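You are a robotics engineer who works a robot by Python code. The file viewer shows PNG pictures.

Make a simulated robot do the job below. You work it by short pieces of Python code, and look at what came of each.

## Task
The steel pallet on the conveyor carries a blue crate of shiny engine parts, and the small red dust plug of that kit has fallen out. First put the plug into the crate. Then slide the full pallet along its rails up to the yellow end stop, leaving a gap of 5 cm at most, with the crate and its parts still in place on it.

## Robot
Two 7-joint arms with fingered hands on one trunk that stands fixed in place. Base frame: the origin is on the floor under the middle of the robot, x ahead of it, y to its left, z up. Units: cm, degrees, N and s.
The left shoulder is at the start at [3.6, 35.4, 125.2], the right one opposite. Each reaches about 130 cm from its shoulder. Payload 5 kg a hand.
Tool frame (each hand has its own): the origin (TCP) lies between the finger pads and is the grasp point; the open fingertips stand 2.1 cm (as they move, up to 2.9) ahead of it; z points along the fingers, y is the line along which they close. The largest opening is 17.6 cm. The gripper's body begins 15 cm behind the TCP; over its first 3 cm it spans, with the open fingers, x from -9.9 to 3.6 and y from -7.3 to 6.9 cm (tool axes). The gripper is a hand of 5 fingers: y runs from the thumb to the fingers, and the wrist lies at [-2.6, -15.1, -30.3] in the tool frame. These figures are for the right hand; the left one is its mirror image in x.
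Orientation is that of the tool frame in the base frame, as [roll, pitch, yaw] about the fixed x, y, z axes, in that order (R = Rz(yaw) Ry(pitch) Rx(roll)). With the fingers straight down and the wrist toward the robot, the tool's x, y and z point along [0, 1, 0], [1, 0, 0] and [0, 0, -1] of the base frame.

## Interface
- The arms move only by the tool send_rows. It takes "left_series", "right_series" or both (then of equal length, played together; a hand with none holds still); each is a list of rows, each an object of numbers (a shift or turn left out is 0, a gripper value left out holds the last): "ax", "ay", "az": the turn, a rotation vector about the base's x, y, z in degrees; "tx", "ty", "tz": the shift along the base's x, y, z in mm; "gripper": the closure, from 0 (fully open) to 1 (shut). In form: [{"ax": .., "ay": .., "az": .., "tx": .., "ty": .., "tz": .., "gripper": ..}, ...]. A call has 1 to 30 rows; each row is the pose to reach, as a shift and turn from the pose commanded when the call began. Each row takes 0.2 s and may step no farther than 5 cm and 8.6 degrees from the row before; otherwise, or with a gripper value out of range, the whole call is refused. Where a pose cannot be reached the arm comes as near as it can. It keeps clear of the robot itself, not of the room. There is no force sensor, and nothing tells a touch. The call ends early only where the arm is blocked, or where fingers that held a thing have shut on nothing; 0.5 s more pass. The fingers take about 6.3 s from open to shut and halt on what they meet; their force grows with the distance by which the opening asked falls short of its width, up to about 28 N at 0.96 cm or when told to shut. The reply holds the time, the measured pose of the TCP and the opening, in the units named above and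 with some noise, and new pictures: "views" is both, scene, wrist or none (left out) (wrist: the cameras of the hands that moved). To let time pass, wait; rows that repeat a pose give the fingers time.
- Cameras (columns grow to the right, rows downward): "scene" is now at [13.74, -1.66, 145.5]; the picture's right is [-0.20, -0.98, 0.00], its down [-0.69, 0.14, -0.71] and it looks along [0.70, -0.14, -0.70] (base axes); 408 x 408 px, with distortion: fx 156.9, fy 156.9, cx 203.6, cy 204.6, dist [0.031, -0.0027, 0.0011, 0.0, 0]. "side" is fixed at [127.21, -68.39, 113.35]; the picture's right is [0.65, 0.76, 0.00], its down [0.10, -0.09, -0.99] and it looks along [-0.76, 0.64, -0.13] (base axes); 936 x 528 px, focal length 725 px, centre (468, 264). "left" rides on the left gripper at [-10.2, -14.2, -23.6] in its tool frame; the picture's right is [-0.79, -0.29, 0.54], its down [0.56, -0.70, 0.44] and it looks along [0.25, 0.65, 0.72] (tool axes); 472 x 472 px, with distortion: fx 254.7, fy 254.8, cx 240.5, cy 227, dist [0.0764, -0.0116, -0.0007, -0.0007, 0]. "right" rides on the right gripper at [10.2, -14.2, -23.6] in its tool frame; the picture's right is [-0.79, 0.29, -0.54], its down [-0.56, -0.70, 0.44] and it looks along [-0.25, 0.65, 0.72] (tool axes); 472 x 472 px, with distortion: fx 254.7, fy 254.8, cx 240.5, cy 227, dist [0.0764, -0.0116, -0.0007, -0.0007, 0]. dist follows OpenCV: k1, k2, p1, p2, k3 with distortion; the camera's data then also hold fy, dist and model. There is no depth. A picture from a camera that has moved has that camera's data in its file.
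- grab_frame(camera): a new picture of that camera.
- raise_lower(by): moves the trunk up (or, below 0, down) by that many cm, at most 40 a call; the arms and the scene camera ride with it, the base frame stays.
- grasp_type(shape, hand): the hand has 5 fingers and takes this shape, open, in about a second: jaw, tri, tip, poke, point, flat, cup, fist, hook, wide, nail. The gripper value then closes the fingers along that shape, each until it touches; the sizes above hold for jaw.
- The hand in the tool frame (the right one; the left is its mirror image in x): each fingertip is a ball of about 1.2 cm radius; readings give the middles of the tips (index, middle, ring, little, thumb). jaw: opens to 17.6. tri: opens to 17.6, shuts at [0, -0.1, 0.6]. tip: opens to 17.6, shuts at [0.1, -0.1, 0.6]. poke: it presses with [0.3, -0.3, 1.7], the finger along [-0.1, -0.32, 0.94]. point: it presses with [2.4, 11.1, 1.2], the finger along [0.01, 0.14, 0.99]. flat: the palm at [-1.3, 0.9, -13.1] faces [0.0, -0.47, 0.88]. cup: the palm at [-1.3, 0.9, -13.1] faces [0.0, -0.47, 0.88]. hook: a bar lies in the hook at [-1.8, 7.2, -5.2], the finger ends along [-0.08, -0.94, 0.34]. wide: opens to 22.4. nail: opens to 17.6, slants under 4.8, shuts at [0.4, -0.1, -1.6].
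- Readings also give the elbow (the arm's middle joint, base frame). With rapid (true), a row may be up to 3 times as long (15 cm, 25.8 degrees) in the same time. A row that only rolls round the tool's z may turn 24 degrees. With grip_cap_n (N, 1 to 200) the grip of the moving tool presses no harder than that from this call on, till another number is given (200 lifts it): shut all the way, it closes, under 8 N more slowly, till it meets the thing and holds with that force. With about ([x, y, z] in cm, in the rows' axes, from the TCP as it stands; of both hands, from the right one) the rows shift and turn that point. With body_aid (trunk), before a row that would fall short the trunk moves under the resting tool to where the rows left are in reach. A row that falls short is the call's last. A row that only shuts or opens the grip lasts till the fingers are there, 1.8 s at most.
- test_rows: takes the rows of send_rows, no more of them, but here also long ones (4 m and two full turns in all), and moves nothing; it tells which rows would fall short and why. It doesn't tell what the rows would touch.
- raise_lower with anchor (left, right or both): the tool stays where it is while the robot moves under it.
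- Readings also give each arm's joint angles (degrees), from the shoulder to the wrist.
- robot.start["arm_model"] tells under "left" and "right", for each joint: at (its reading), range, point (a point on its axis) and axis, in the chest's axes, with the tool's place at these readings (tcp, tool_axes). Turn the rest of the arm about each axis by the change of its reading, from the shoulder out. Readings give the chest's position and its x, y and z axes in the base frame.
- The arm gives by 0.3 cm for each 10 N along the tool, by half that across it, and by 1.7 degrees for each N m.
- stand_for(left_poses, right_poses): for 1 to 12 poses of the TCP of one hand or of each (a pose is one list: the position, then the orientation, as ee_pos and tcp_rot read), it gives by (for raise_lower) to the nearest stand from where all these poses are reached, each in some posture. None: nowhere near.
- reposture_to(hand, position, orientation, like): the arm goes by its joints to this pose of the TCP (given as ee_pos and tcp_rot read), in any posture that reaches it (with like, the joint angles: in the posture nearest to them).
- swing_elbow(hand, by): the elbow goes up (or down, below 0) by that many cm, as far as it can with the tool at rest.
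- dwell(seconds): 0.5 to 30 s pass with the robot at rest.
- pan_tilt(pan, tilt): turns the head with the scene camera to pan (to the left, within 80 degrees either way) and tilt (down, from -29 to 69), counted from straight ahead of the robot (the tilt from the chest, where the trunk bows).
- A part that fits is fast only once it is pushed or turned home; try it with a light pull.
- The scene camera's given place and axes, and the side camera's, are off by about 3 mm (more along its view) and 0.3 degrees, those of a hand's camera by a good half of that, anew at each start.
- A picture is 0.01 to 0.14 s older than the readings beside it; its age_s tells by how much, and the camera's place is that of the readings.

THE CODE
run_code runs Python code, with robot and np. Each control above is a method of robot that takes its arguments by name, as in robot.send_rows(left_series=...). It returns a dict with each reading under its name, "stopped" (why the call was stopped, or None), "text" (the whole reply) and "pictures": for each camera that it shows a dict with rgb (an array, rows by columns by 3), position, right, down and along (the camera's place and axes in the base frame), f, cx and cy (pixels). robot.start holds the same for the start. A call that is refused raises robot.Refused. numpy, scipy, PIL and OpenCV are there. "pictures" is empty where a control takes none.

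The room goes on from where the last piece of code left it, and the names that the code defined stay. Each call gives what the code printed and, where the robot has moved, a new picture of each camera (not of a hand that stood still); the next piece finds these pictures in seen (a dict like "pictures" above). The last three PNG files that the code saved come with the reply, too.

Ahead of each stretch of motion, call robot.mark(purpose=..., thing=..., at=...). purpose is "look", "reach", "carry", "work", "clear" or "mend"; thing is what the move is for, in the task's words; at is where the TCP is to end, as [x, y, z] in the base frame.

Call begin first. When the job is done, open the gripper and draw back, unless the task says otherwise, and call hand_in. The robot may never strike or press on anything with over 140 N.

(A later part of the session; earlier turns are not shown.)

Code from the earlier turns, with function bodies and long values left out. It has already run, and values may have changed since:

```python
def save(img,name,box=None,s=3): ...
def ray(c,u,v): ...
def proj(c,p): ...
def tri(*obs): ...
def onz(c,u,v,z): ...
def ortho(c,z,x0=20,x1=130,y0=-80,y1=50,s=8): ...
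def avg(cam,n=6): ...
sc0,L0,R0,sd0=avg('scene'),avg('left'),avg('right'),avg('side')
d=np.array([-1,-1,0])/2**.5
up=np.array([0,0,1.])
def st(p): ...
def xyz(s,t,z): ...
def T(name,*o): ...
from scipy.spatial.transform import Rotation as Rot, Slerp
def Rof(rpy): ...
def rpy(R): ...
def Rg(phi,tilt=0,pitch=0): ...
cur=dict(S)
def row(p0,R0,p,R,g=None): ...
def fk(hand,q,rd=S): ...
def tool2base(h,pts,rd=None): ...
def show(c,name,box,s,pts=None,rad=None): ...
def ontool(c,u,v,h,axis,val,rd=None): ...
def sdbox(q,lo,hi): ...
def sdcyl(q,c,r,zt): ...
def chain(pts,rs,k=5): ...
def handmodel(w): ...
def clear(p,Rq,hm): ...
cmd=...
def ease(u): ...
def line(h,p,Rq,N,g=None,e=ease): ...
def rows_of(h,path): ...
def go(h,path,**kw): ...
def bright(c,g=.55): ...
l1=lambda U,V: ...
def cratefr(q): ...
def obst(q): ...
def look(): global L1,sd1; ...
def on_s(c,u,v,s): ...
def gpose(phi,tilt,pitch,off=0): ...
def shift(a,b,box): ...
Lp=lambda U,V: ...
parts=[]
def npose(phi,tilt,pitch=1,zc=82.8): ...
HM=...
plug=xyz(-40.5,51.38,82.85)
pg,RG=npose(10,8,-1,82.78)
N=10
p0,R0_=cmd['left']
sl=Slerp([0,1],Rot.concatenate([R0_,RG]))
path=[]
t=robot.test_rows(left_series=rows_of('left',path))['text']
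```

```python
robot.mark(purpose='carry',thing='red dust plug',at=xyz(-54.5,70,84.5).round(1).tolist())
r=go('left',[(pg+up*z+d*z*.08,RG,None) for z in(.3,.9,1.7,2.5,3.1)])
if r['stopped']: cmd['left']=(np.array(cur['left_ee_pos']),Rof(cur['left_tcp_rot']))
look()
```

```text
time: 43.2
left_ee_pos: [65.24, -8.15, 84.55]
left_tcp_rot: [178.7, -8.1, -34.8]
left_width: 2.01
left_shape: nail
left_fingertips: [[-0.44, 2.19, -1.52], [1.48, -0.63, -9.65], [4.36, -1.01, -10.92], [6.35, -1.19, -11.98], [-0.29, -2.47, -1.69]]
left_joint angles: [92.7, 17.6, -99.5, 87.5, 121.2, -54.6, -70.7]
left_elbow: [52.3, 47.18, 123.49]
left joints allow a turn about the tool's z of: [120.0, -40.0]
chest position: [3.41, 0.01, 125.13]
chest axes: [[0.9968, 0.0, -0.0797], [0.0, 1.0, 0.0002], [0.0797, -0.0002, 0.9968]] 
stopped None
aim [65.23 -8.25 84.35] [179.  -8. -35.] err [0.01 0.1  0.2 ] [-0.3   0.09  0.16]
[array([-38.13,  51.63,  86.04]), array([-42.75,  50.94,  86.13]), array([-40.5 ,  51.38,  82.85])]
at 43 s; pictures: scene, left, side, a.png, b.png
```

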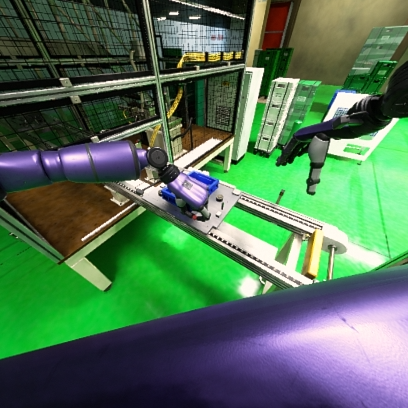

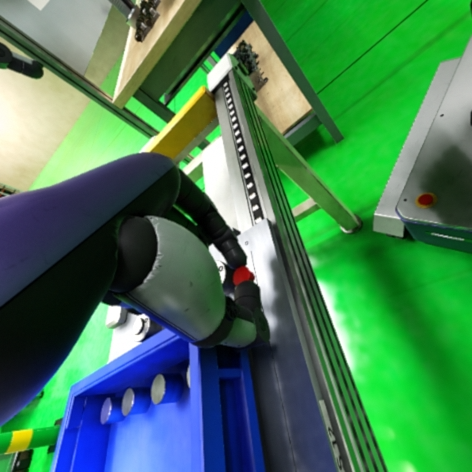

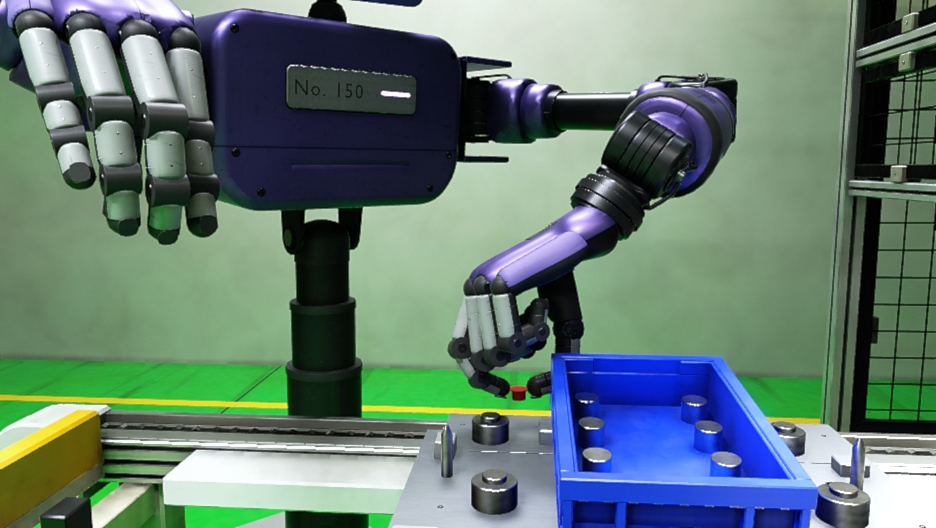

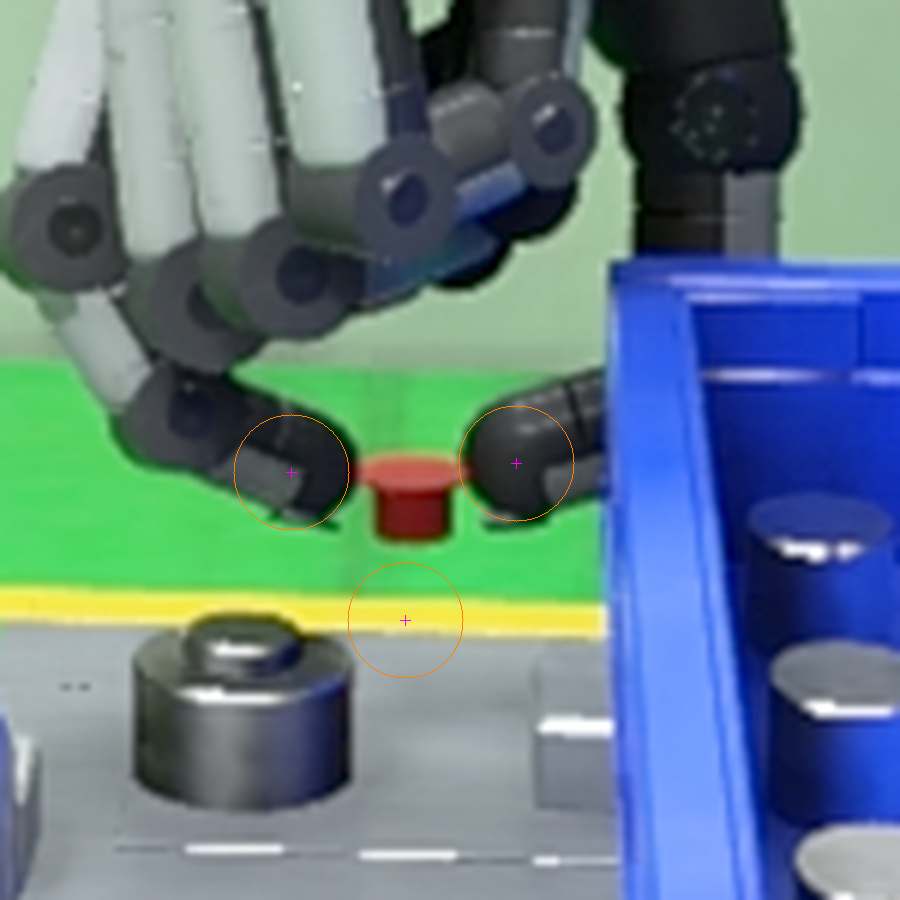

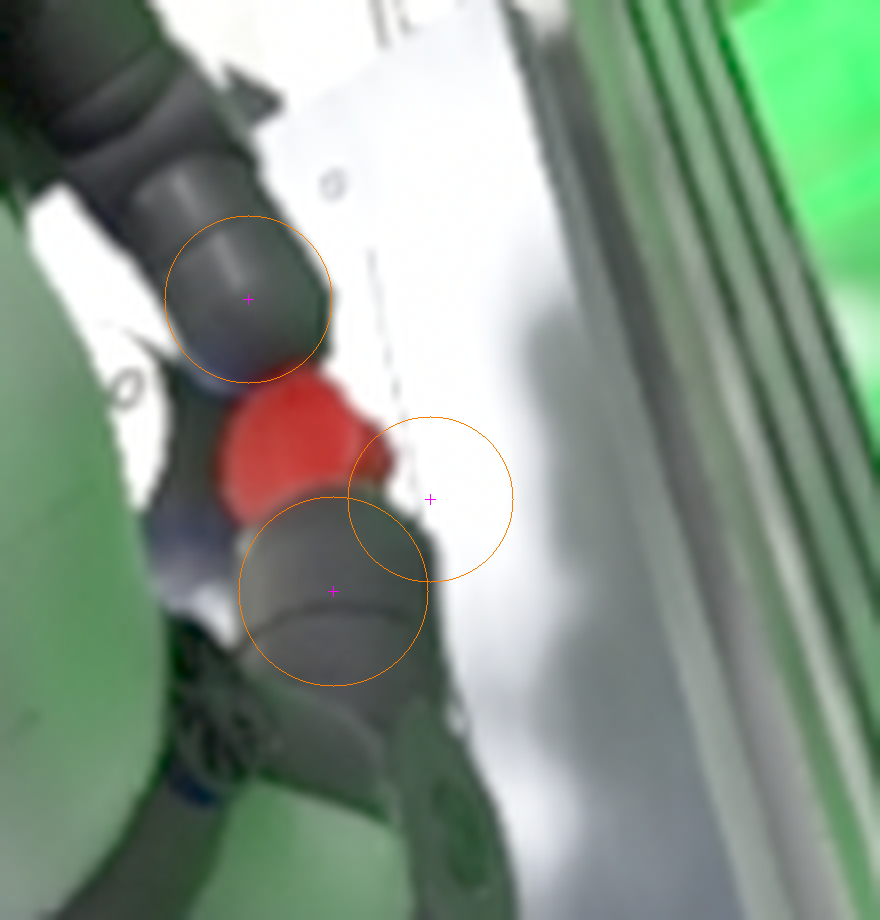

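```python
obst0=obst
PS=[st(p) for p in parts]
floor=lambda t:84.45-(t-64.85)*.09
def obst(q):
    o=obst0(q);o['parts']=np.min([sdcyl(q,p[:2],1.4,p[2]) for p in PS],0);return o
PC=np.array([-.36,-.14,-1.55])
def rel(s_,t_,phi,tilt,h=.3):
    Rq=Rg(phi,tilt,-1+5*np.sin(np.radians(phi)));return xyz(s_,t_,floor(t_)+1.38+h)-Rq.apply(PC),Rq
for phi in(50,60,70,80,90):
    res=[(clear(*rel(s_,t_,phi,tilt),HM)[:3],s_,t_,tilt) for s_ in np.arange(-55,-52.4,.5) for t_ in(65,66,67,68,69) for tilt in(8,14)]
    print(phi,max(res,key=lambda x:x[0][0][0]))
```

```text
50 ([(-0.04, 'index-crate'), (0.09, 'index-parts'), (0.29, 'thumb-parts')], np.float64(-53.0), 65, 8)
60 ([(0.4, 'thumb-parts'), (0.43, 'index-parts'), (2.01, 'index-crate')], np.float64(-55.0), 68, 14)
70 ([(1.39, 'index-parts'), (1.42, 'thumb-parts'), (2.57, 'index-crate')], np.float64(-54.5), 69, 14)
80 ([(2.33, 'thumb-parts'), (2.37, 'index-parts'), (3.45, 'thumb-block')], np.float64(-54.5), 69, 14)
90 ([(2.97, 'thumb-parts'), (3.0, 'ring-crate'), (3.09, 'index-parts')], np.float64(-54.5), 69, 14)
at 43 s; pictures: none, as the robot has not moved
```

```python
from scipy.interpolate import PchipInterpolator as PI
pr,RR=rel(-54.3,68.5,75,10,.45)
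p0,R0_=cmd['left'];sl=Slerp([0,1],Rot.concatenate([R0_,RR]));N=28
zf=PI([0,1,5,9,13,18,22,26,28],[p0[2],p0[2]+.5,90.8,94.2,94.8,93.5,89.5,pr[2]+.9,pr[2]])
path=[]
for i in range(1,N+1):
    u=ease(np.clip((i-5)/17,0,1));p=p0+(pr-p0)*u;p[2]=zf(i);path.append((p,sl(u),None))
cl=[clear(p,Rq,HM)[0] for p,Rq,g in path];print(cl)
t=robot.test_rows(left_series=rows_of('left',path))['text'];print(t)
if t.startswith('every') and min(cl)[0]>.5:
    robot.mark(purpose='carry',thing='red dust plug',at=pr.round(1).tolist())
    r=go('left',path)
    if r['stopped']: cmd['left']=(np.array(cur['left_ee_pos']),Rof(cur['left_tcp_rot']))
    sd1,L1=avg('side',4),avg('left',4);show(bright(sd1,.7),'a.png',(550,320,770,500),5);show(bright(L1),'b.png',(170,190,350,370),5)
```

```text
[(0.98, 'thumb-crate'), (1.07, 'thumb-crate'), (1.22, 'thumb-crate'), (1.39, 'thumb-crate'), (1.84, 'thumb-crate'), (2.39, 'thumb-crate'), (2.95, 'thumb-crate'), (3.47, 'thumb-crate'), (3.78, 'thumb-crate'), (4.01, 'thumb-crate'), (4.32, 'thumb-crate'), (4.61, 'thumb-crate'), (4.88, 'index-crate'), (4.94, 'index-crate'), (5.03, 'index-crate'), (5.34, 'index-crate'), (5.7, 'index-crate'), (6.03, 'index-crate'), (6.17, 'index-crate'), (6.07, 'index-crate'), (5.52, 'index-parts'), (4.68, 'index-parts'), (3.79, 'index-parts'), (2.93, 'index-parts'), (2.25, 'index-parts'), (1.85, 'index-parts'), (1.64, 'index-parts'), (1.55, 'index-parts')]
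every row is in reach
left fingertips at the last pose, as now bent (base frame): [[88.1, -12.0, 85.8], [87.3, -9.9, 94.4], [89.4, -8.3, 96.1], [90.9, -7.3, 97.4], [85.8, -8.1, 86.3]]
time: 49.4
left_ee_pos: [87.56, -9.83, 84.39]
left_tcp_rot: [-176.1, -9.9, 29.9]
left_width: 1.9
left_shape: nail
left_fingertips: [[-0.44, 2.19, -1.52], [1.51, -0.49, -9.58], [4.43, -0.9, -10.91], [6.35, -1.19, -11.98], [-0.29, -2.29, -1.64]]
left_joint angles: [104.1, 4.8, -117.8, 72.3, 92.9, -35.6, 8.5]
left_elbow: [53.27, 36.4, 132.63]
left joints allow a turn about the tool's z of: [50.0, -110.0]
chest position: [3.45, -0.02, 125.43]
chest axes: [[0.9969, 0.0, -0.0782], [0.0, 1.0, 0.0001], [0.0782, -0.0001, 0.9969]] 
stopped None
aim [87.39 -9.76 84.48] [-176.2  -10.    30. ] err [ 0.17 -0.07 -0.09] [ 0.01  0.12 -0.09]
at 49 s; pictures: scene, left, side, a.png, b.png
```

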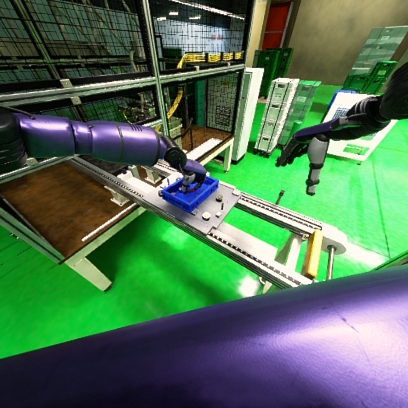

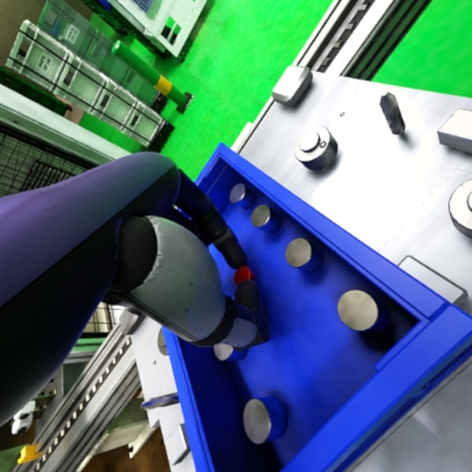

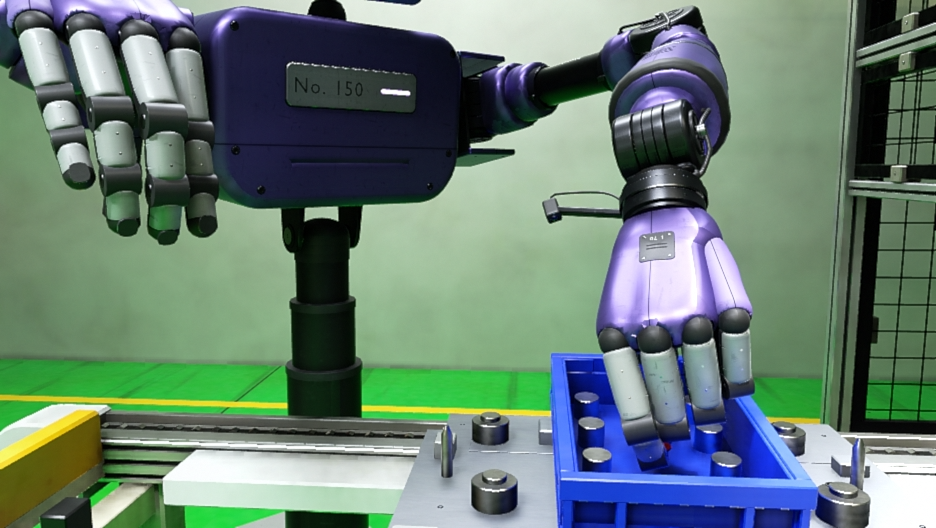

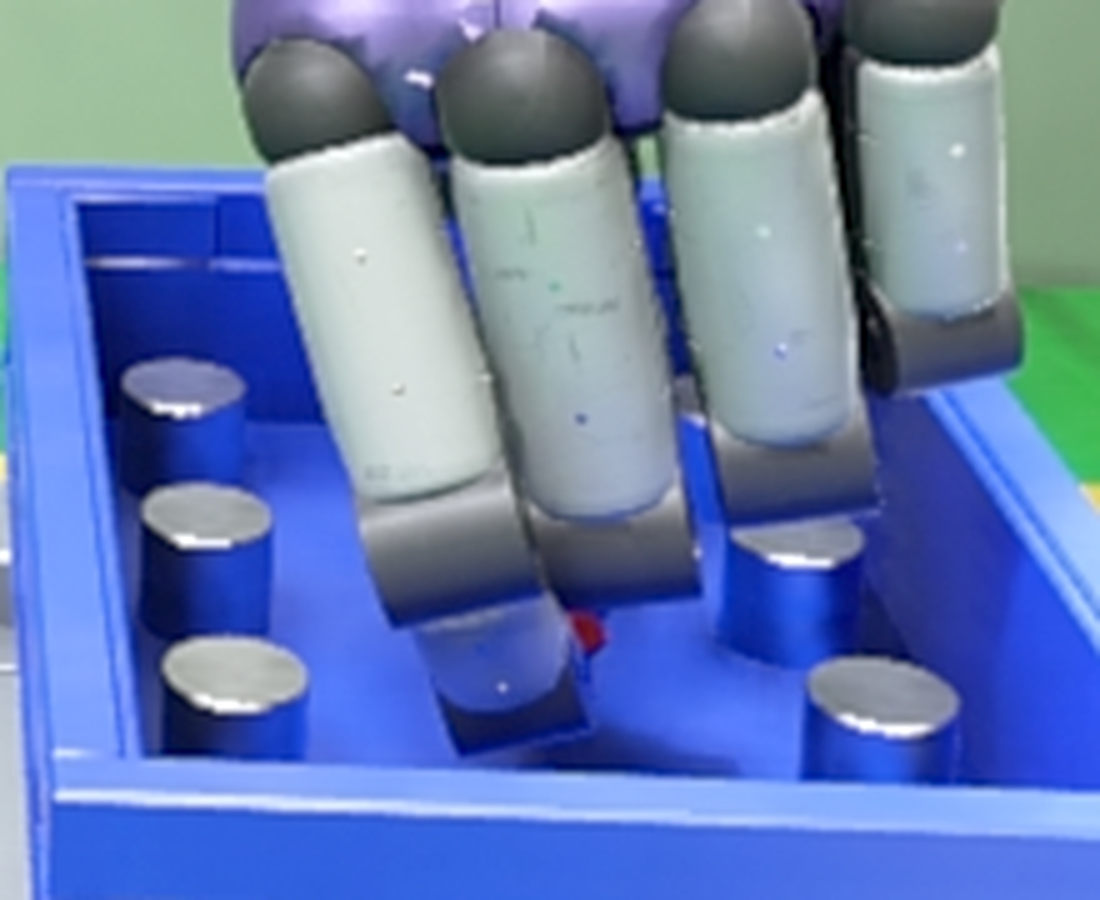

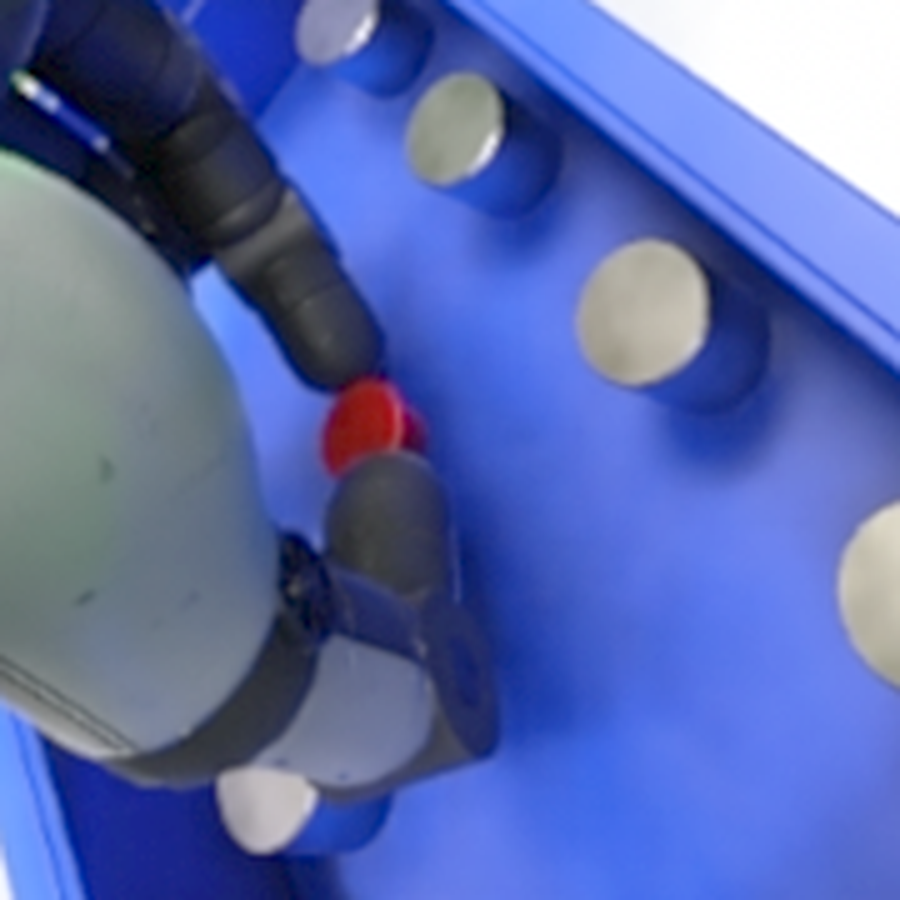

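```python
pr2=pr-up*.25
robot.mark(purpose='clear',thing='red dust plug',at=[66,12,106])
pa=np.array([66,12,106.]);N=22
zf=PI([0,1,3,7,13,N],[pr2[2],pr2[2]+.5,87.3,95,102.5,106])
path=[(pr2,RR,None),(pr2,RR,.78)]
for i in range(1,N+1):
    u=ease(np.clip((i-5)/(N-5),0,1));p=pr2+(pa-pr2)*u;p[2]=zf(i);path.append((p,RR,None))
cl=[clear(p,Rq,HM)[0] for p,Rq,g in path];print(min(cl),cl[6:16])
t=robot.test_rows(left_series=rows_of('left',path))['text'];print(t)
if t.startswith('every') and min(cl)[0]>.5:
    r=go('left',path)
    if r['stopped']: cmd['left']=(np.array(cur['left_ee_pos']),Rof(cur['left_tcp_rot']))
    sd1,R1=avg('side',4),avg('right',4);show(sd1,'a.png',(540,330,830,528),4)
```

```text
(1.5, 'index-parts') [(6.01, 'thumb-parts'), (7.28, 'thumb-crate'), (8.02, 'thumb-crate'), (8.64, 'thumb-crate'), (9.45, 'thumb-crate'), (10.16, 'thumb-crate'), (10.75, 'thumb-crate'), (11.51, 'thumb-crate'), (12.22, 'index-crate'), (12.46, 'index-crate')]
every row is in reach
left fingertips at the last pose, as now bent (base frame): [[66.7, 9.7, 107.3], [66.0, 11.8, 115.8], [68.1, 13.4, 117.6], [69.5, 14.5, 118.9], [64.5, 13.6, 107.7]]
time: 55.5
left_ee_pos: [66.0, 12.14, 106.03]
left_tcp_rot: [-176.4, -10.1, 29.9]
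left_width: 3.85
left_shape: nail
left_fingertips: [[-0.28, 3.2, -1.41], [1.46, -0.63, -8.26], [4.33, -1.2, -9.57], [6.26, -1.36, -10.74], [-0.25, -3.49, -1.66]]
left_joint angles: [131.0, 38.0, -117.2, 119.8, 92.3, -44.5, 19.9]
left_elbow: [37.78, 63.75, 148.79]
left joints allow a turn about the tool's z of: [180.0, -170.0]
chest position: [3.48, -0.03, 125.11]
chest axes: [[0.9968, 0.0, -0.0793], [0.0, 1.0, 0.0], [0.0793, 0.0, 0.9968]] 
stopped None
aim [ 66.  12. 106.] [-176.2  -10.    30. ] err [0.   0.14 0.03] [-0.15 -0.2  -0.14]
at 56 s; pictures: scene, left, side, a.png
```

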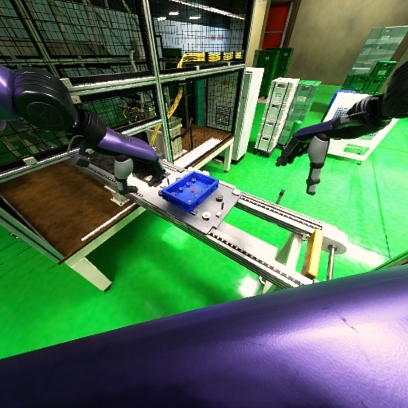

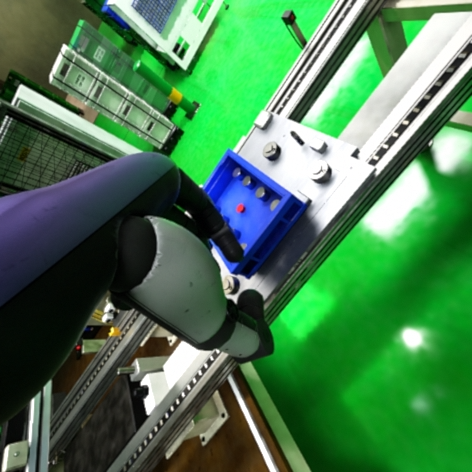

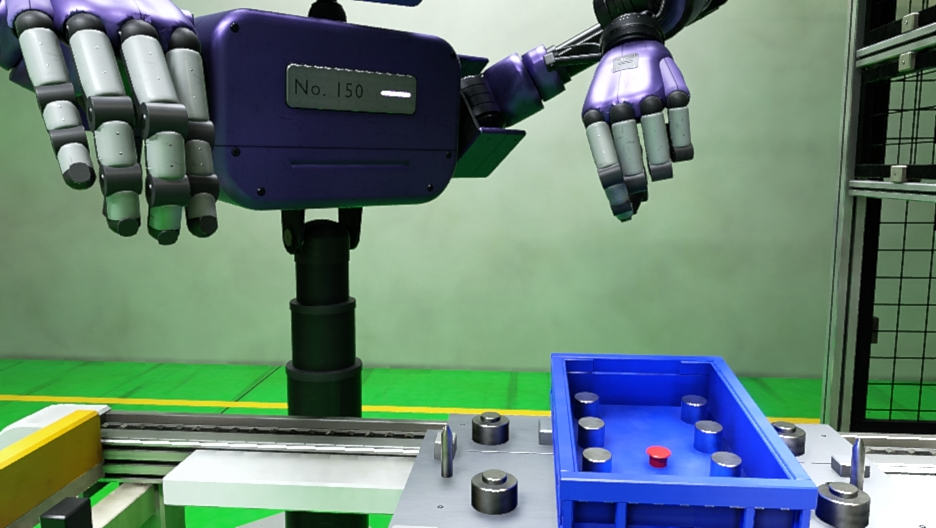

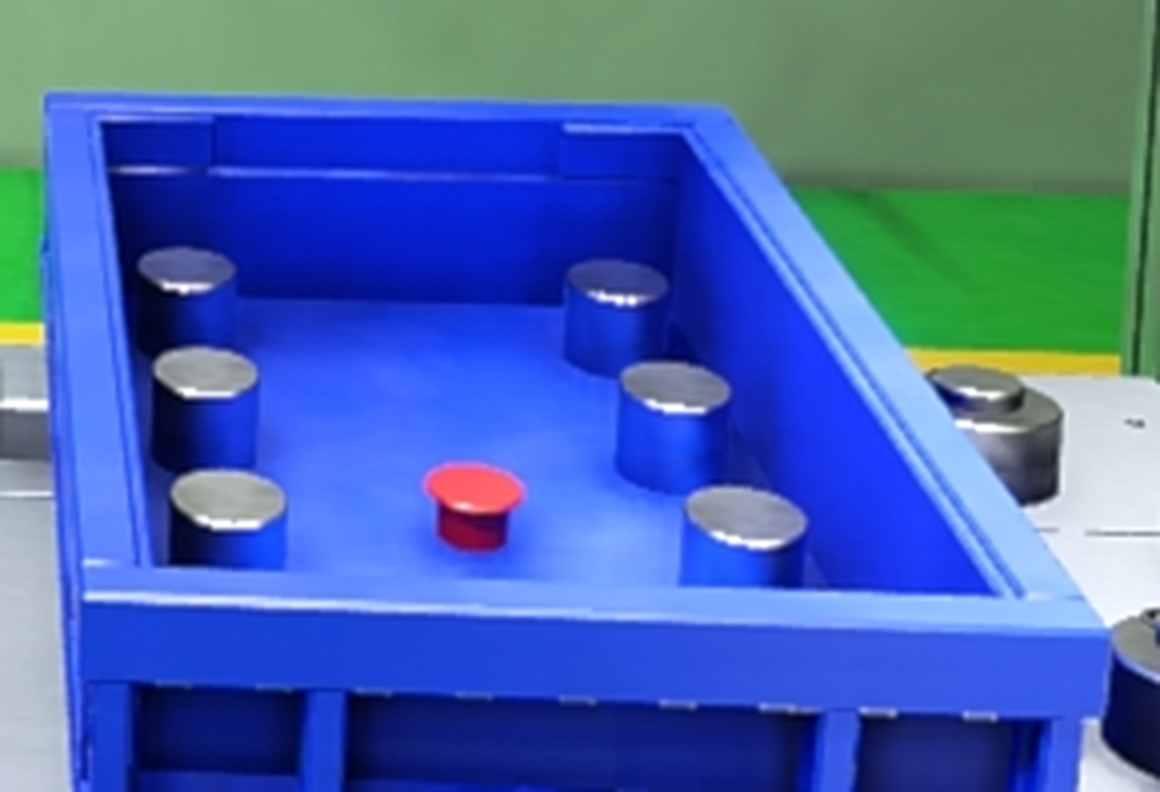

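```python
L1,sc1=avg('left',8),avg('scene',8);R1=avg('right',8)
show(L1,'a.png',(230,90,400,210),6);show(R1,'b.png',(20,150,200,260),6)
cmd['right']=(np.array(cur['right_ee_pos']),Rof(cur['right_tcp_rot']));print(cmd['right'][0],cur['right_joint angles'])
p0,R0_=cmd['right']
for phi in(170,180,190):
    Rq=Rg(phi)
    print(phi,robot.test_rows(right_series=[row(p0,R0_,p,Rq) for p in(xyz(-33.3,67.8,93),xyz(-33.3,67.8,84.6),xyz(-13,67.8,84.6),xyz(7.5,67.8,84.6),xyz(7,67.8,95),xyz(0,72,103))])['text'])
# rail direction from the far chain in the right camera and the near chain in the scene camera
for c,pts,z in[(R0,[(94.5,5),(107.5,48),(166.5,226),(202,345),(227,430)],79.7),(sc0,[(120+455/5,140+470/5),(120+905/5,140+718/5),(120+100/5,140+277/5)],79.7)]:
    print([st(onz(c,u,v,z))[:2] for u,v in pts])
```

```text
[ 59.6  -48.83 109.31] [4.6, 116.7, 8.3, 133.4, 84.7, -52.8, 55.7]
170 every row is in reach
right fingertips at the last pose, as now bent (base frame): [[58.3, -44.4, 102.5], [60.1, -46.8, 102.4], [61.8, -49.1, 103.1], [63.1, -51.5, 106.3], [42.5, -56.8, 102.7]]
180 every row is in reach
right fingertips at the last pose, as now bent (base frame): [[57.1, -43.2, 102.5], [59.2, -45.3, 102.4], [61.3, -47.3, 103.1], [63.0, -49.4, 106.3], [43.7, -58.2, 102.7]]
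190 every row is in reach
right fingertips at the last pose, as now bent (base frame): [[55.6, -42.2, 102.5], [58.1, -43.9, 102.4], [60.5, -45.5, 103.1], [62.5, -47.3, 106.3], [45.0, -59.3, 102.7]]
[array([-103.75,   85.09]), array([-86.1 ,  84.73]), array([-28.32,  85.24]), array([-0.79, 85.26]), array([14.24, 85.43])]
[array([-30.48,  51.22]), array([10.83, 51.07]), array([-83.11,  51.41])]
at 56 s; pictures: scene, side, a.png, b.png
```

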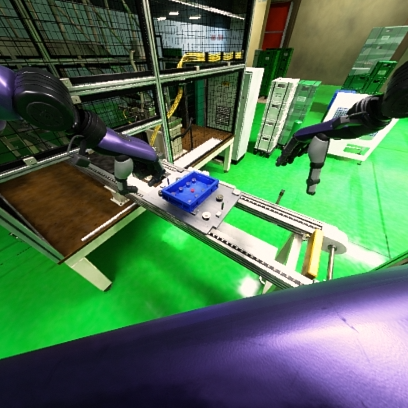

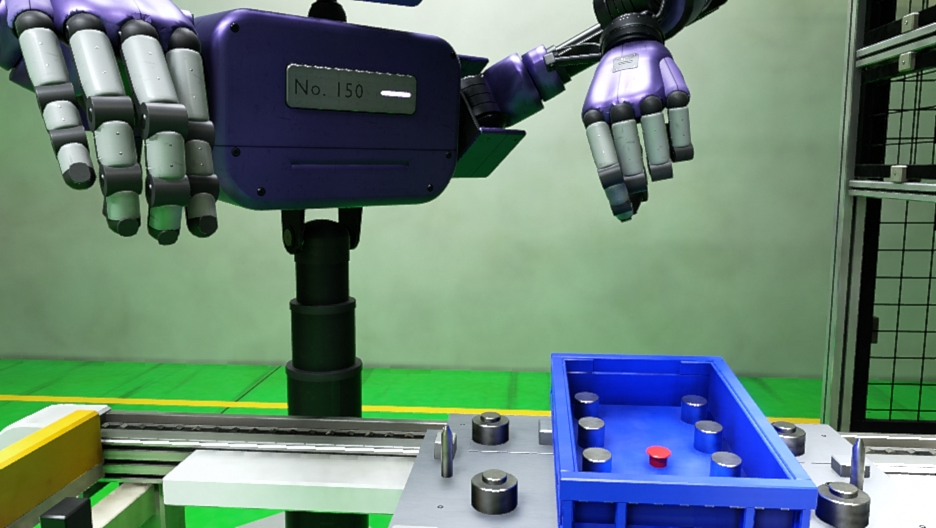

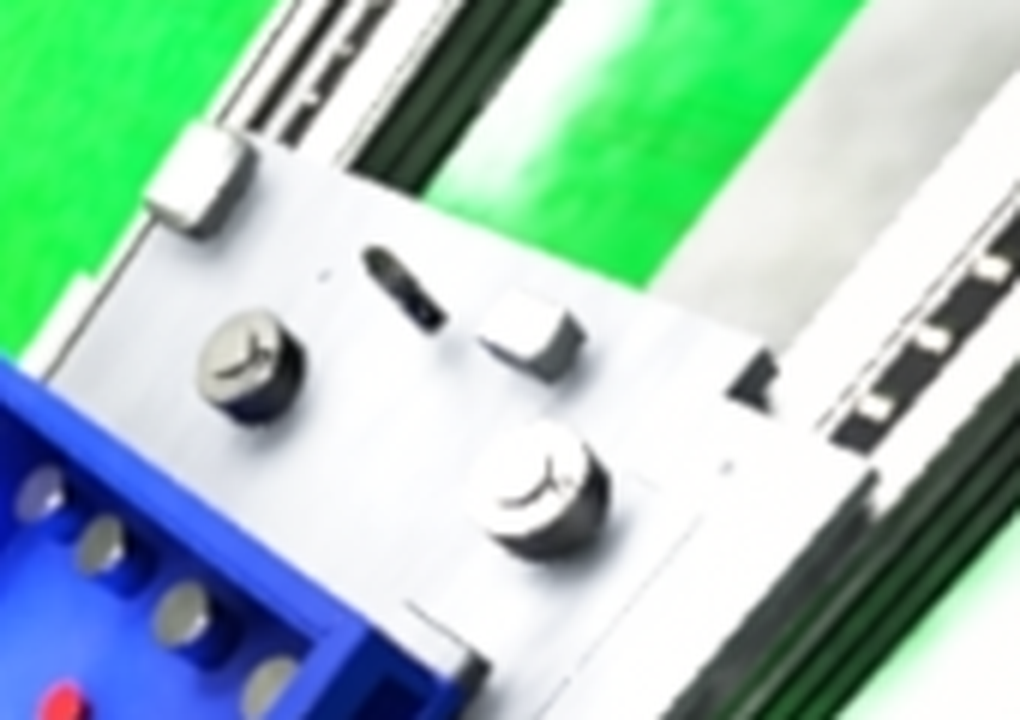

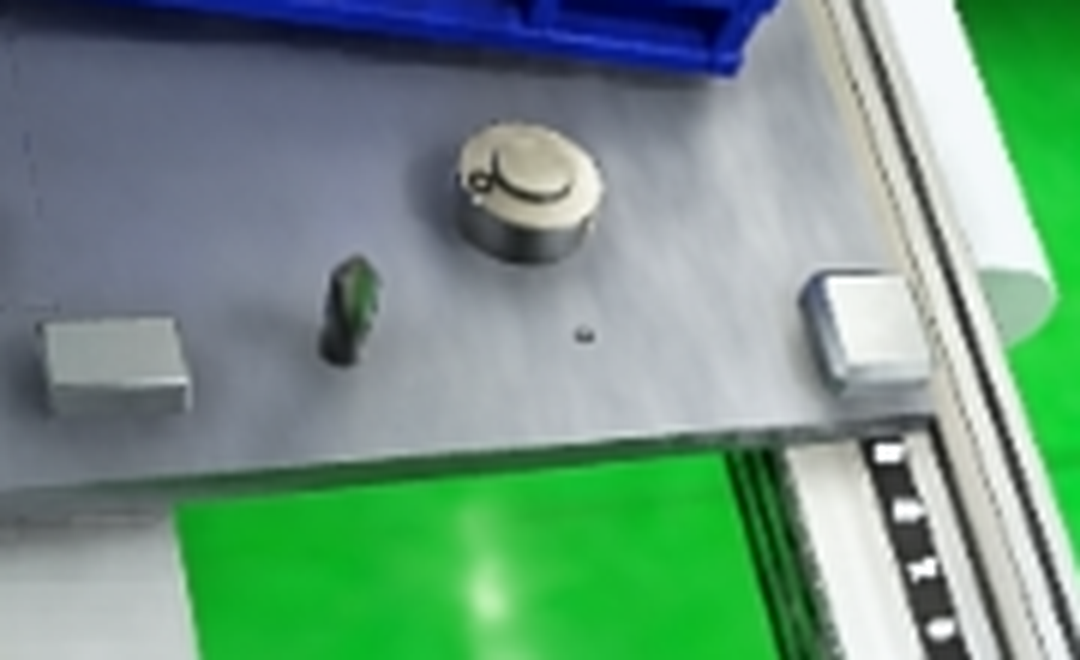

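```python
T('sensor',(sc0,282,192),(R0,238,286),(sd0,67,503))
pinb=T('pin base',(sd1,380+267/4,330+582/4),(R1,20+339/6,150+348/6),(L1,230+430/6,90+320/6))
pint=T('pin top',(sd1,380+265/4,330+382/4),(R1,20+358/6,150+258/6),(L1,230+368/6,90+250/6))
pin=(pinb+pint)/2
robot.mark(purpose='reach',thing='steel pallet',at=[round(pin[0],1),round(pin[1],1),84.7])
r=robot.grasp_type(shape='tri',hand='right');cur.update(r);print(r['right_fingertips'],r['right_ee_pos'])
cmd['right']=(np.array(cur['right_ee_pos']),Rof(cur['right_tcp_rot']))
RP=Rg(180);p1=np.array([pin[0],pin[1],90.5]);N=24
p0,R0_=cmd['right'];sl=Slerp([0,1],Rot.concatenate([R0_,RP]));path=[]
for i in range(1,N+1):
    u=ease(min(1,i/22));p=p0+(p1-p0)*u;p[2]=p0[2]+(p1[2]-p0[2])*ease((i/N)**1.3);path.append((p,sl(u),.79))
t=robot.test_rows(right_series=rows_of('right',path))['text'];print(t)
def lookR():
    global sd1,R1,L1,sc1
    sd1,R1,L1,sc1=avg('side',4),avg('right',4),avg('left',4),avg('scene',4)
    tips=tool2base('right',cur['right_fingertips'])[[0,1,4]];print([st(x) for x in tips])
    u,v=proj(sd1,cur['right_ee_pos'])[0].astype(int);u=max(u,110)
    show(bright(sd1,.7),'a.png',(u-110,v-130,u+110,min(528,v+60)),4,tips,1.2);show(bright(R1,.7),'b.png',(160,210,290,340),7,tips,1.2)
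    u,v=proj(L1,cur['right_ee_pos'])[0].astype(int);v=max(v,50)
    show(L1,'c.png',(u-60,v-50,u+60,v+50),8,tips,1.2)
if t.startswith('every'):
    go('right',path);lookR()
```

```text
sensor [ 71.13 -58.46  89.2 ] [-8.96 91.63 89.2 ] [0.47, 0.29, 0.22]
pin base [ 71.53 -24.31  81.69] [-33.39  67.77  81.69] [0.13, 0.28, 0.18]
pin top [ 71.48 -24.25  86.91] [-33.4   67.69  86.91] [0.18, 0.22, 0.15]
[[1.5, 9.9, 0.64], [-1.44, 9.94, 0.68], [-4.4, -1.28, -9.31], [-6.33, -1.64, -10.02], [0.06, -10.15, 0.41]] [59.58, -48.84, 109.36]
every row is in reach
right fingertips at the last pose, as now bent (base frame): [[77.3, -16.3, 90.0], [79.5, -18.3, 89.8], [73.6, -28.4, 99.8], [74.8, -30.1, 100.6], [64.3, -31.6, 90.1]]
time: 62.3
right_ee_pos: [71.5, -24.29, 90.51]
right_tcp_rot: [179.9, -0.2, 135.2]
right_width: 3.64
right_shape: tri
right_fingertips: [[1.55, 3.06, 0.76], [-1.65, 3.07, 0.71], [-4.4, -1.2, -9.69], [-6.43, -1.44, -10.81], [-0.01, -3.28, 0.56]]
right_joint angles: [-48.7, 138.1, 36.4, 115.6, 87.3, -20.4, 26.2]
right_elbow: [35.99, -67.08, 146.35]
right joints allow a turn about the tool's z of: [0.0, 0.0]
chest position: [3.35, 0.08, 125.23]
chest axes: [[0.9969, 0.0, -0.079], [0.0, 1.0, 0.0], [0.079, 0.0, 0.9969]] 
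stopped None
aim [ 71.5  -24.28  90.5 ] [-180.    0.  135.] err [-0.   -0.01  0.01] [0.21 0.07 0.2 ]
[array([-36.44,  66.17,  89.76]), array([-36.46,  69.37,  89.8 ]), array([-30.1 ,  67.75,  89.94])]
at 62 s; pictures: scene, right, side, a.png, b.png, c.png
```

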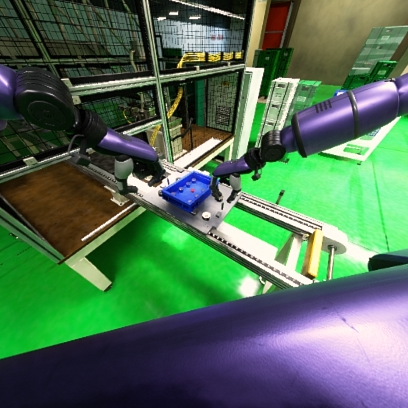

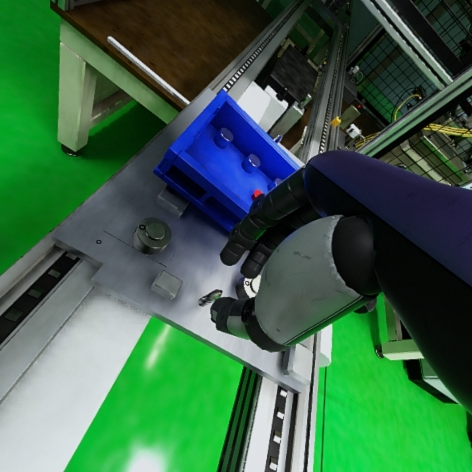

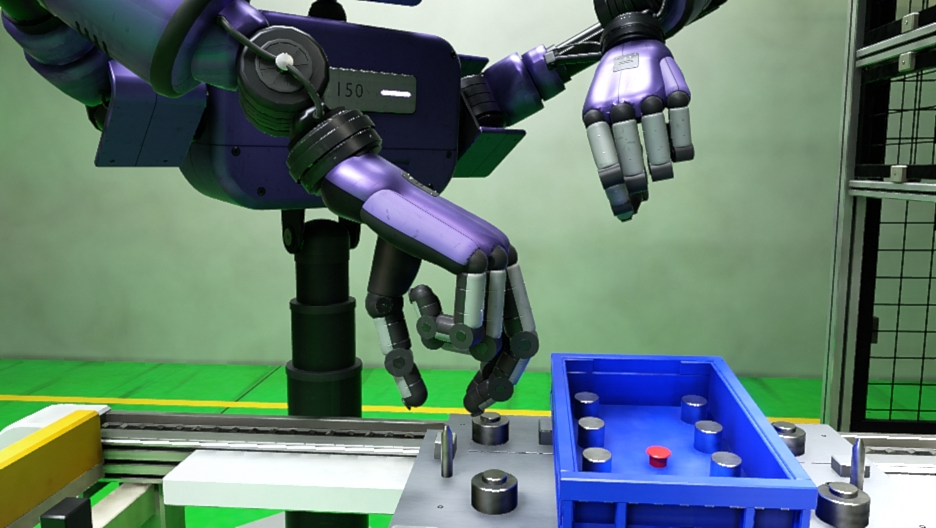

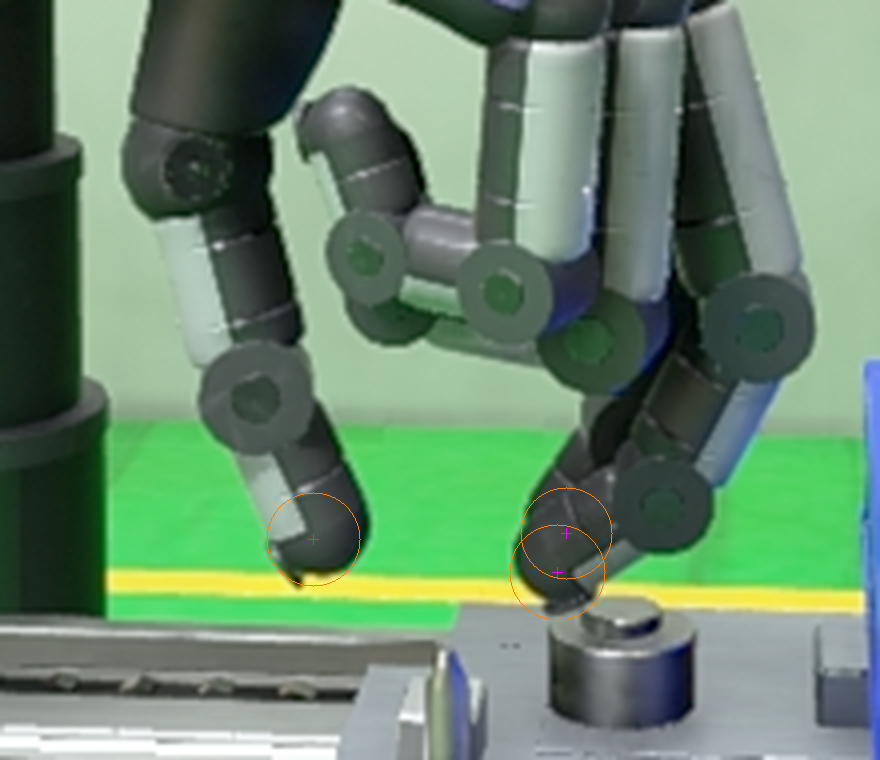

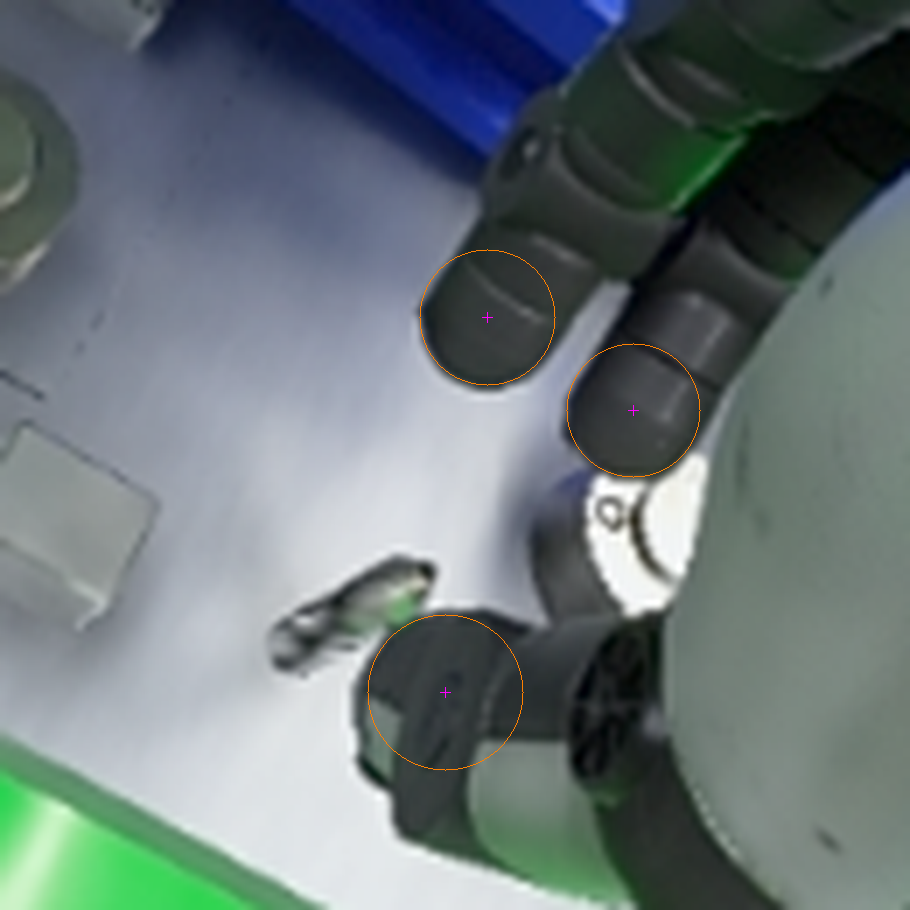

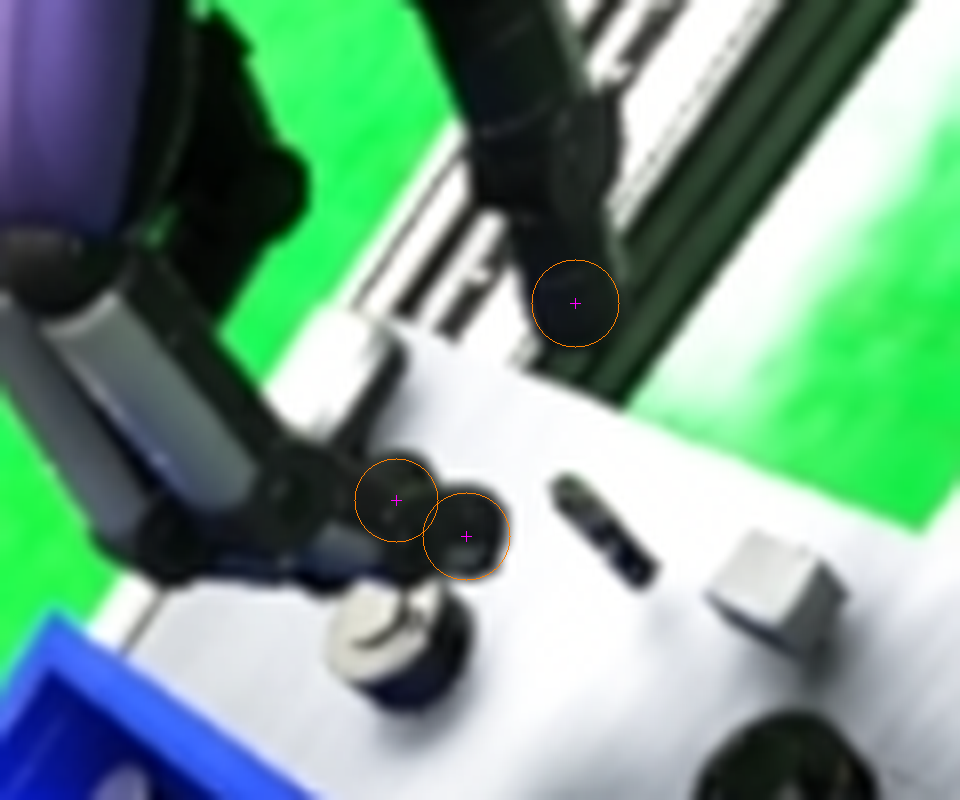

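```python
T('pin top',(R1,160+432/7,210+572/7),(sd0,380+265/4,330+382/4));T('pin base',(R1,160+289/7,210+647/7),(sd0,380+267/4,330+582/4))
print(st(onz(R1,160+432/7,210+572/7,86.85)),st(onz(R1,160+289/7,210+647/7,81.6)))
u0,v0=proj(sd1,cur['right_ee_pos'])[0].astype(int);u0-=110;v0-=130
for nm,(U,V,x) in dict(mtip=(560,562,-1.65),mDIP=(660,505,-3),mPIP=(757,327,-3.2),rPIP=(590,340,-6.3),rDIP=(392,300,-5.6),lPIP=(503,292,-8.8),lDIP=(365,256,-7.8),tIP=(256,397,-1.5),tMCP=(197,167,-1.2)).items():
    print(nm,ontool(sd1,u0+U/4,v0+V/4,'right',0,x))
HR=dict(index=chain([(1.55,3.06,.76),(1.5,4.4,-1.8),(1.5,5.8,-6.1),(1.5,5.1,-13.8)],[1.18,1.5,1.6,1.6]),
 mid=chain([(-1.65,3.07,.71),(-1.7,5.7,-1.1),(-1.75,8.2,-5.4),(-1.9,6.2,-13.8)],[1.18,1.6,1.7,1.6]),
 thumb=chain([(0,-3.28,.56),(0,-4.6,-3),(.5,-5.8,-8.6),(2,-4.6,-17)],[1.3,1.8,2,2.3]),
 ring=chain([(-4.4,-1.2,-9.7),(-4.5,-.6,-6.7),(-4.8,4.3,-6),(-4.9,5,-14)],[1.2,1.5,1.85,1.6]),
 lit=chain([(-6.4,-1.4,-10.8),(-6.8,-.8,-8.3),(-7.5,2.4,-7.8),(-8,3.5,-14.5),(-7,-7,-22)],[1.2,1.4,1.7,1.7,3]))
def obst(q,ds=0):
    o=obst0(q);o['pin']=sdcyl(q,(-33.35,67.75),.55,86.9)
    o['fboss']=np.minimum(sdcyl(q,(-38.5,73.5),2.15,83.95),sdcyl(q,(-38.5,73.5),1.2,84.55))
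    o['sblock']=sdbox(q,[-33.8,59.3,70],[-31.2,63.6,83.6]);o['bumper']=sdbox(q,[-35.5,82,70],[-30.5,87,83.8]);o['plate']=q[:,2]-81.6+.6
    return o
pin=xyz(-33.35,67.75,0)
def hook(phi,tilt,hm=1.8):
    Rq=Rg(phi,tilt);a,b=Rq.apply([[1.55,3.06,.76],[-1.65,3.07,.71]]);e=(a-b)[:2];w=np.linalg.norm(e)/2
    nrm=np.array([e[1],-e[0]])/(2*w);nrm*=np.sign(nrm@d[:2]);c=(a+b)[:2]/2+nrm*np.sqrt(1.73**2-w*w)
    return np.array([*(pin[:2]-c),81.6+hm-b[2]]),Rq,round(hm+a[2]-b[2],2),round(np.degrees(np.arcsin(w/1.73)))
for phi in(180,188,195):
    for tilt in(-38,-42,-46):
        p,Rq,hi,ang=hook(phi,tilt);print(phi,tilt,st(p),hi,ang,[c for c in clear(p-d*.7,Rq,HR)][:5])
```

```text
pin top [ 71.6  -24.45  87.1 ] [-33.34  67.92  87.1 ] [0.16, 0.16]
pin base [ 71.46 -24.37  81.68] [-33.3   67.76  81.68] [0.2, 0.2]
[-33.3   68.03  86.85] [-33.12  67.81  81.6 ]
mtip [-1.7  3.1  0.4]
mDIP [-3.   5.6 -1.5]
mPIP [-3.2  7.9 -6. ]
rPIP [-6.3  4.1 -6.4]
rDIP [-5.6 -0.5 -7.1]
lPIP [-8.8  2.4 -8.1]
lDIP [-7.8 -0.8 -8.6]
tIP [-1.5 -4.4 -3.6]
tMCP [-1.2 -5.9 -9.3]
180 -38 [-31.49  67.25  82.94] -0.21 46 [(-0.79, 'index-plate'), (0.2, 'thumb-plate'), (0.54, 'index-pin'), (0.54, 'mid-pin'), (1.22, 'mid-plate')]
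180 -42 [-31.56  67.22  82.82] -0.38 43 [(-0.96, 'index-plate'), (0.11, 'thumb-plate'), (0.56, 'index-pin'), (0.57, 'mid-pin'), (1.22, 'mid-plate')]
180 -46 [-31.63  67.18  82.71] -0.54 39 [(-1.12, 'index-plate'), (0.02, 'thumb-plate'), (0.58, 'index-pin'), (0.59, 'mid-pin'), (1.22, 'mid-plate')]
188 -38 [-31.43  67.52  82.94] -0.21 46 [(-0.79, 'index-plate'), (0.2, 'thumb-plate'), (0.48, 'index-pin'), (0.59, 'mid-pin'), (1.09, 'index-sblock')]
188 -42 [-31.5   67.47  82.82] -0.38 43 [(-0.96, 'index-plate'), (0.11, 'thumb-plate'), (0.51, 'index-pin'), (0.61, 'mid-pin'), (1.12, 'index-sblock')]
188 -46 [-31.56  67.43  82.71] -0.54 39 [(-1.12, 'index-plate'), (0.02, 'thumb-plate'), (0.53, 'index-pin'), (0.63, 'mid-pin'), (1.0, 'index-boss')]
195 -38 [-31.42  67.75  82.94] -0.21 46 [(-0.79, 'index-plate'), (0.2, 'thumb-plate'), (0.43, 'index-pin'), (0.63, 'index-sblock'), (0.63, 'mid-pin')]
195 -42 [-31.48  67.7   82.82] -0.38 43 [(-0.96, 'index-plate'), (0.11, 'thumb-plate'), (0.45, 'index-pin'), (0.64, 'mid-pin'), (0.65, 'index-sblock')]
195 -46 [-31.54  67.65  82.71] -0.54 39 [(-1.12, 'index-plate'), (0.02, 'thumb-plate'), (0.48, 'index-pin'), (0.66, 'mid-pin'), (0.68, 'index-sblock')]
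at 62 s; pictures: none, as the robot has not moved
```

```python
pin=xyz(-33.3,67.82,0)
p0,R0_=cmd['right']
for phi in(180,188,195):
    for tilt in(38,42,46):
        p,Rq,hi,ang=hook(phi,tilt);print(phi,tilt,st(p),hi,ang,[c for c in clear(p-d*.7,Rq,HR)][:5])
    p,Rq,hi,ang=hook(phi,42)
    print(robot.test_rows(right_series=[row(p0,R0_,x,Rq) for x in(p,p+d*10,p+d*20,p+d*30,p+d*41,p+d*40+up*8,p+d*38+up*18)])['text'].split('\n')[0])
```

```text
180 38 [-31.4   68.23  84.98] 3.73 48 [(-0.15, 'mid-fboss'), (0.45, 'index-pin'), (0.53, 'mid-pin'), (1.02, 'ring-fboss'), (1.22, 'mid-plate')]
180 42 [-31.48  68.27  85.03] 3.9 44 [(-0.23, 'mid-fboss'), (0.47, 'index-pin'), (0.55, 'mid-pin'), (0.67, 'ring-fboss'), (1.22, 'mid-plate')]
180 46 [-31.55  68.31  85.08] 4.07 41 [(-0.3, 'mid-fboss'), (0.24, 'ring-fboss'), (0.5, 'index-pin'), (0.57, 'mid-pin'), (1.15, 'lit-bumper')]
right hand would fall short: row 1, 2, 3 (row 1: joint 1, 5 at its end (1 is at the shoulder); short by 1.5 cm and 10.0 degrees; another posture of the arm reaches the last pose; with body_aid the robot looks for a place from which the rows are in reach)
188 38 [-31.48  68.49  84.98] 3.73 48 [(0.28, 'mid-fboss'), (0.39, 'index-pin'), (0.51, 'ring-fboss'), (0.58, 'mid-pin'), (1.22, 'mid-plate')]
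188 42 [-31.56  68.52  85.03] 3.9 44 [(0.12, 'ring-fboss'), (0.22, 'mid-fboss'), (0.41, 'index-pin'), (0.59, 'mid-pin'), (1.22, 'mid-plate')]
188 46 [-31.63  68.55  85.08] 4.07 41 [(-0.26, 'ring-fboss'), (0.1, 'mid-fboss'), (0.44, 'index-pin'), (0.6, 'mid-pin'), (1.22, 'mid-plate')]
right hand would fall short: row 1, 2, 3 (row 1: joint 1, 5 at its end (1 is at the shoulder); short by 1.8 cm and 13.0 degrees; another posture of the arm reaches the last pose; with body_aid the robot looks for a place from which the rows are in reach)
195 38 [-31.57  68.71  84.98] 3.73 48 [(0.33, 'index-pin'), (0.35, 'ring-fboss'), (0.6, 'mid-pin'), (0.73, 'mid-fboss'), (1.19, 'mid-crate')]
195 42 [-31.65  68.73  85.03] 3.9 44 [(-0.11, 'ring-fboss'), (0.36, 'index-pin'), (0.62, 'mid-pin'), (0.67, 'mid-fboss'), (1.05, 'mid-crate')]
195 46 [-31.73  68.75  85.08] 4.07 41 [(-0.56, 'ring-fboss'), (0.39, 'index-pin'), (0.55, 'mid-fboss'), (0.63, 'mid-pin'), (0.93, 'mid-crate')]
right hand would fall short: row 1, 2, 3 (row 1: joint 1, 5 at its end (1 is at the shoulder); short by 2.0 cm and 14.0 degrees; another posture of the arm reaches the last pose; with body_aid the robot looks for a place from which the rows are in reach)
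at 62 s; pictures: scene, side
```

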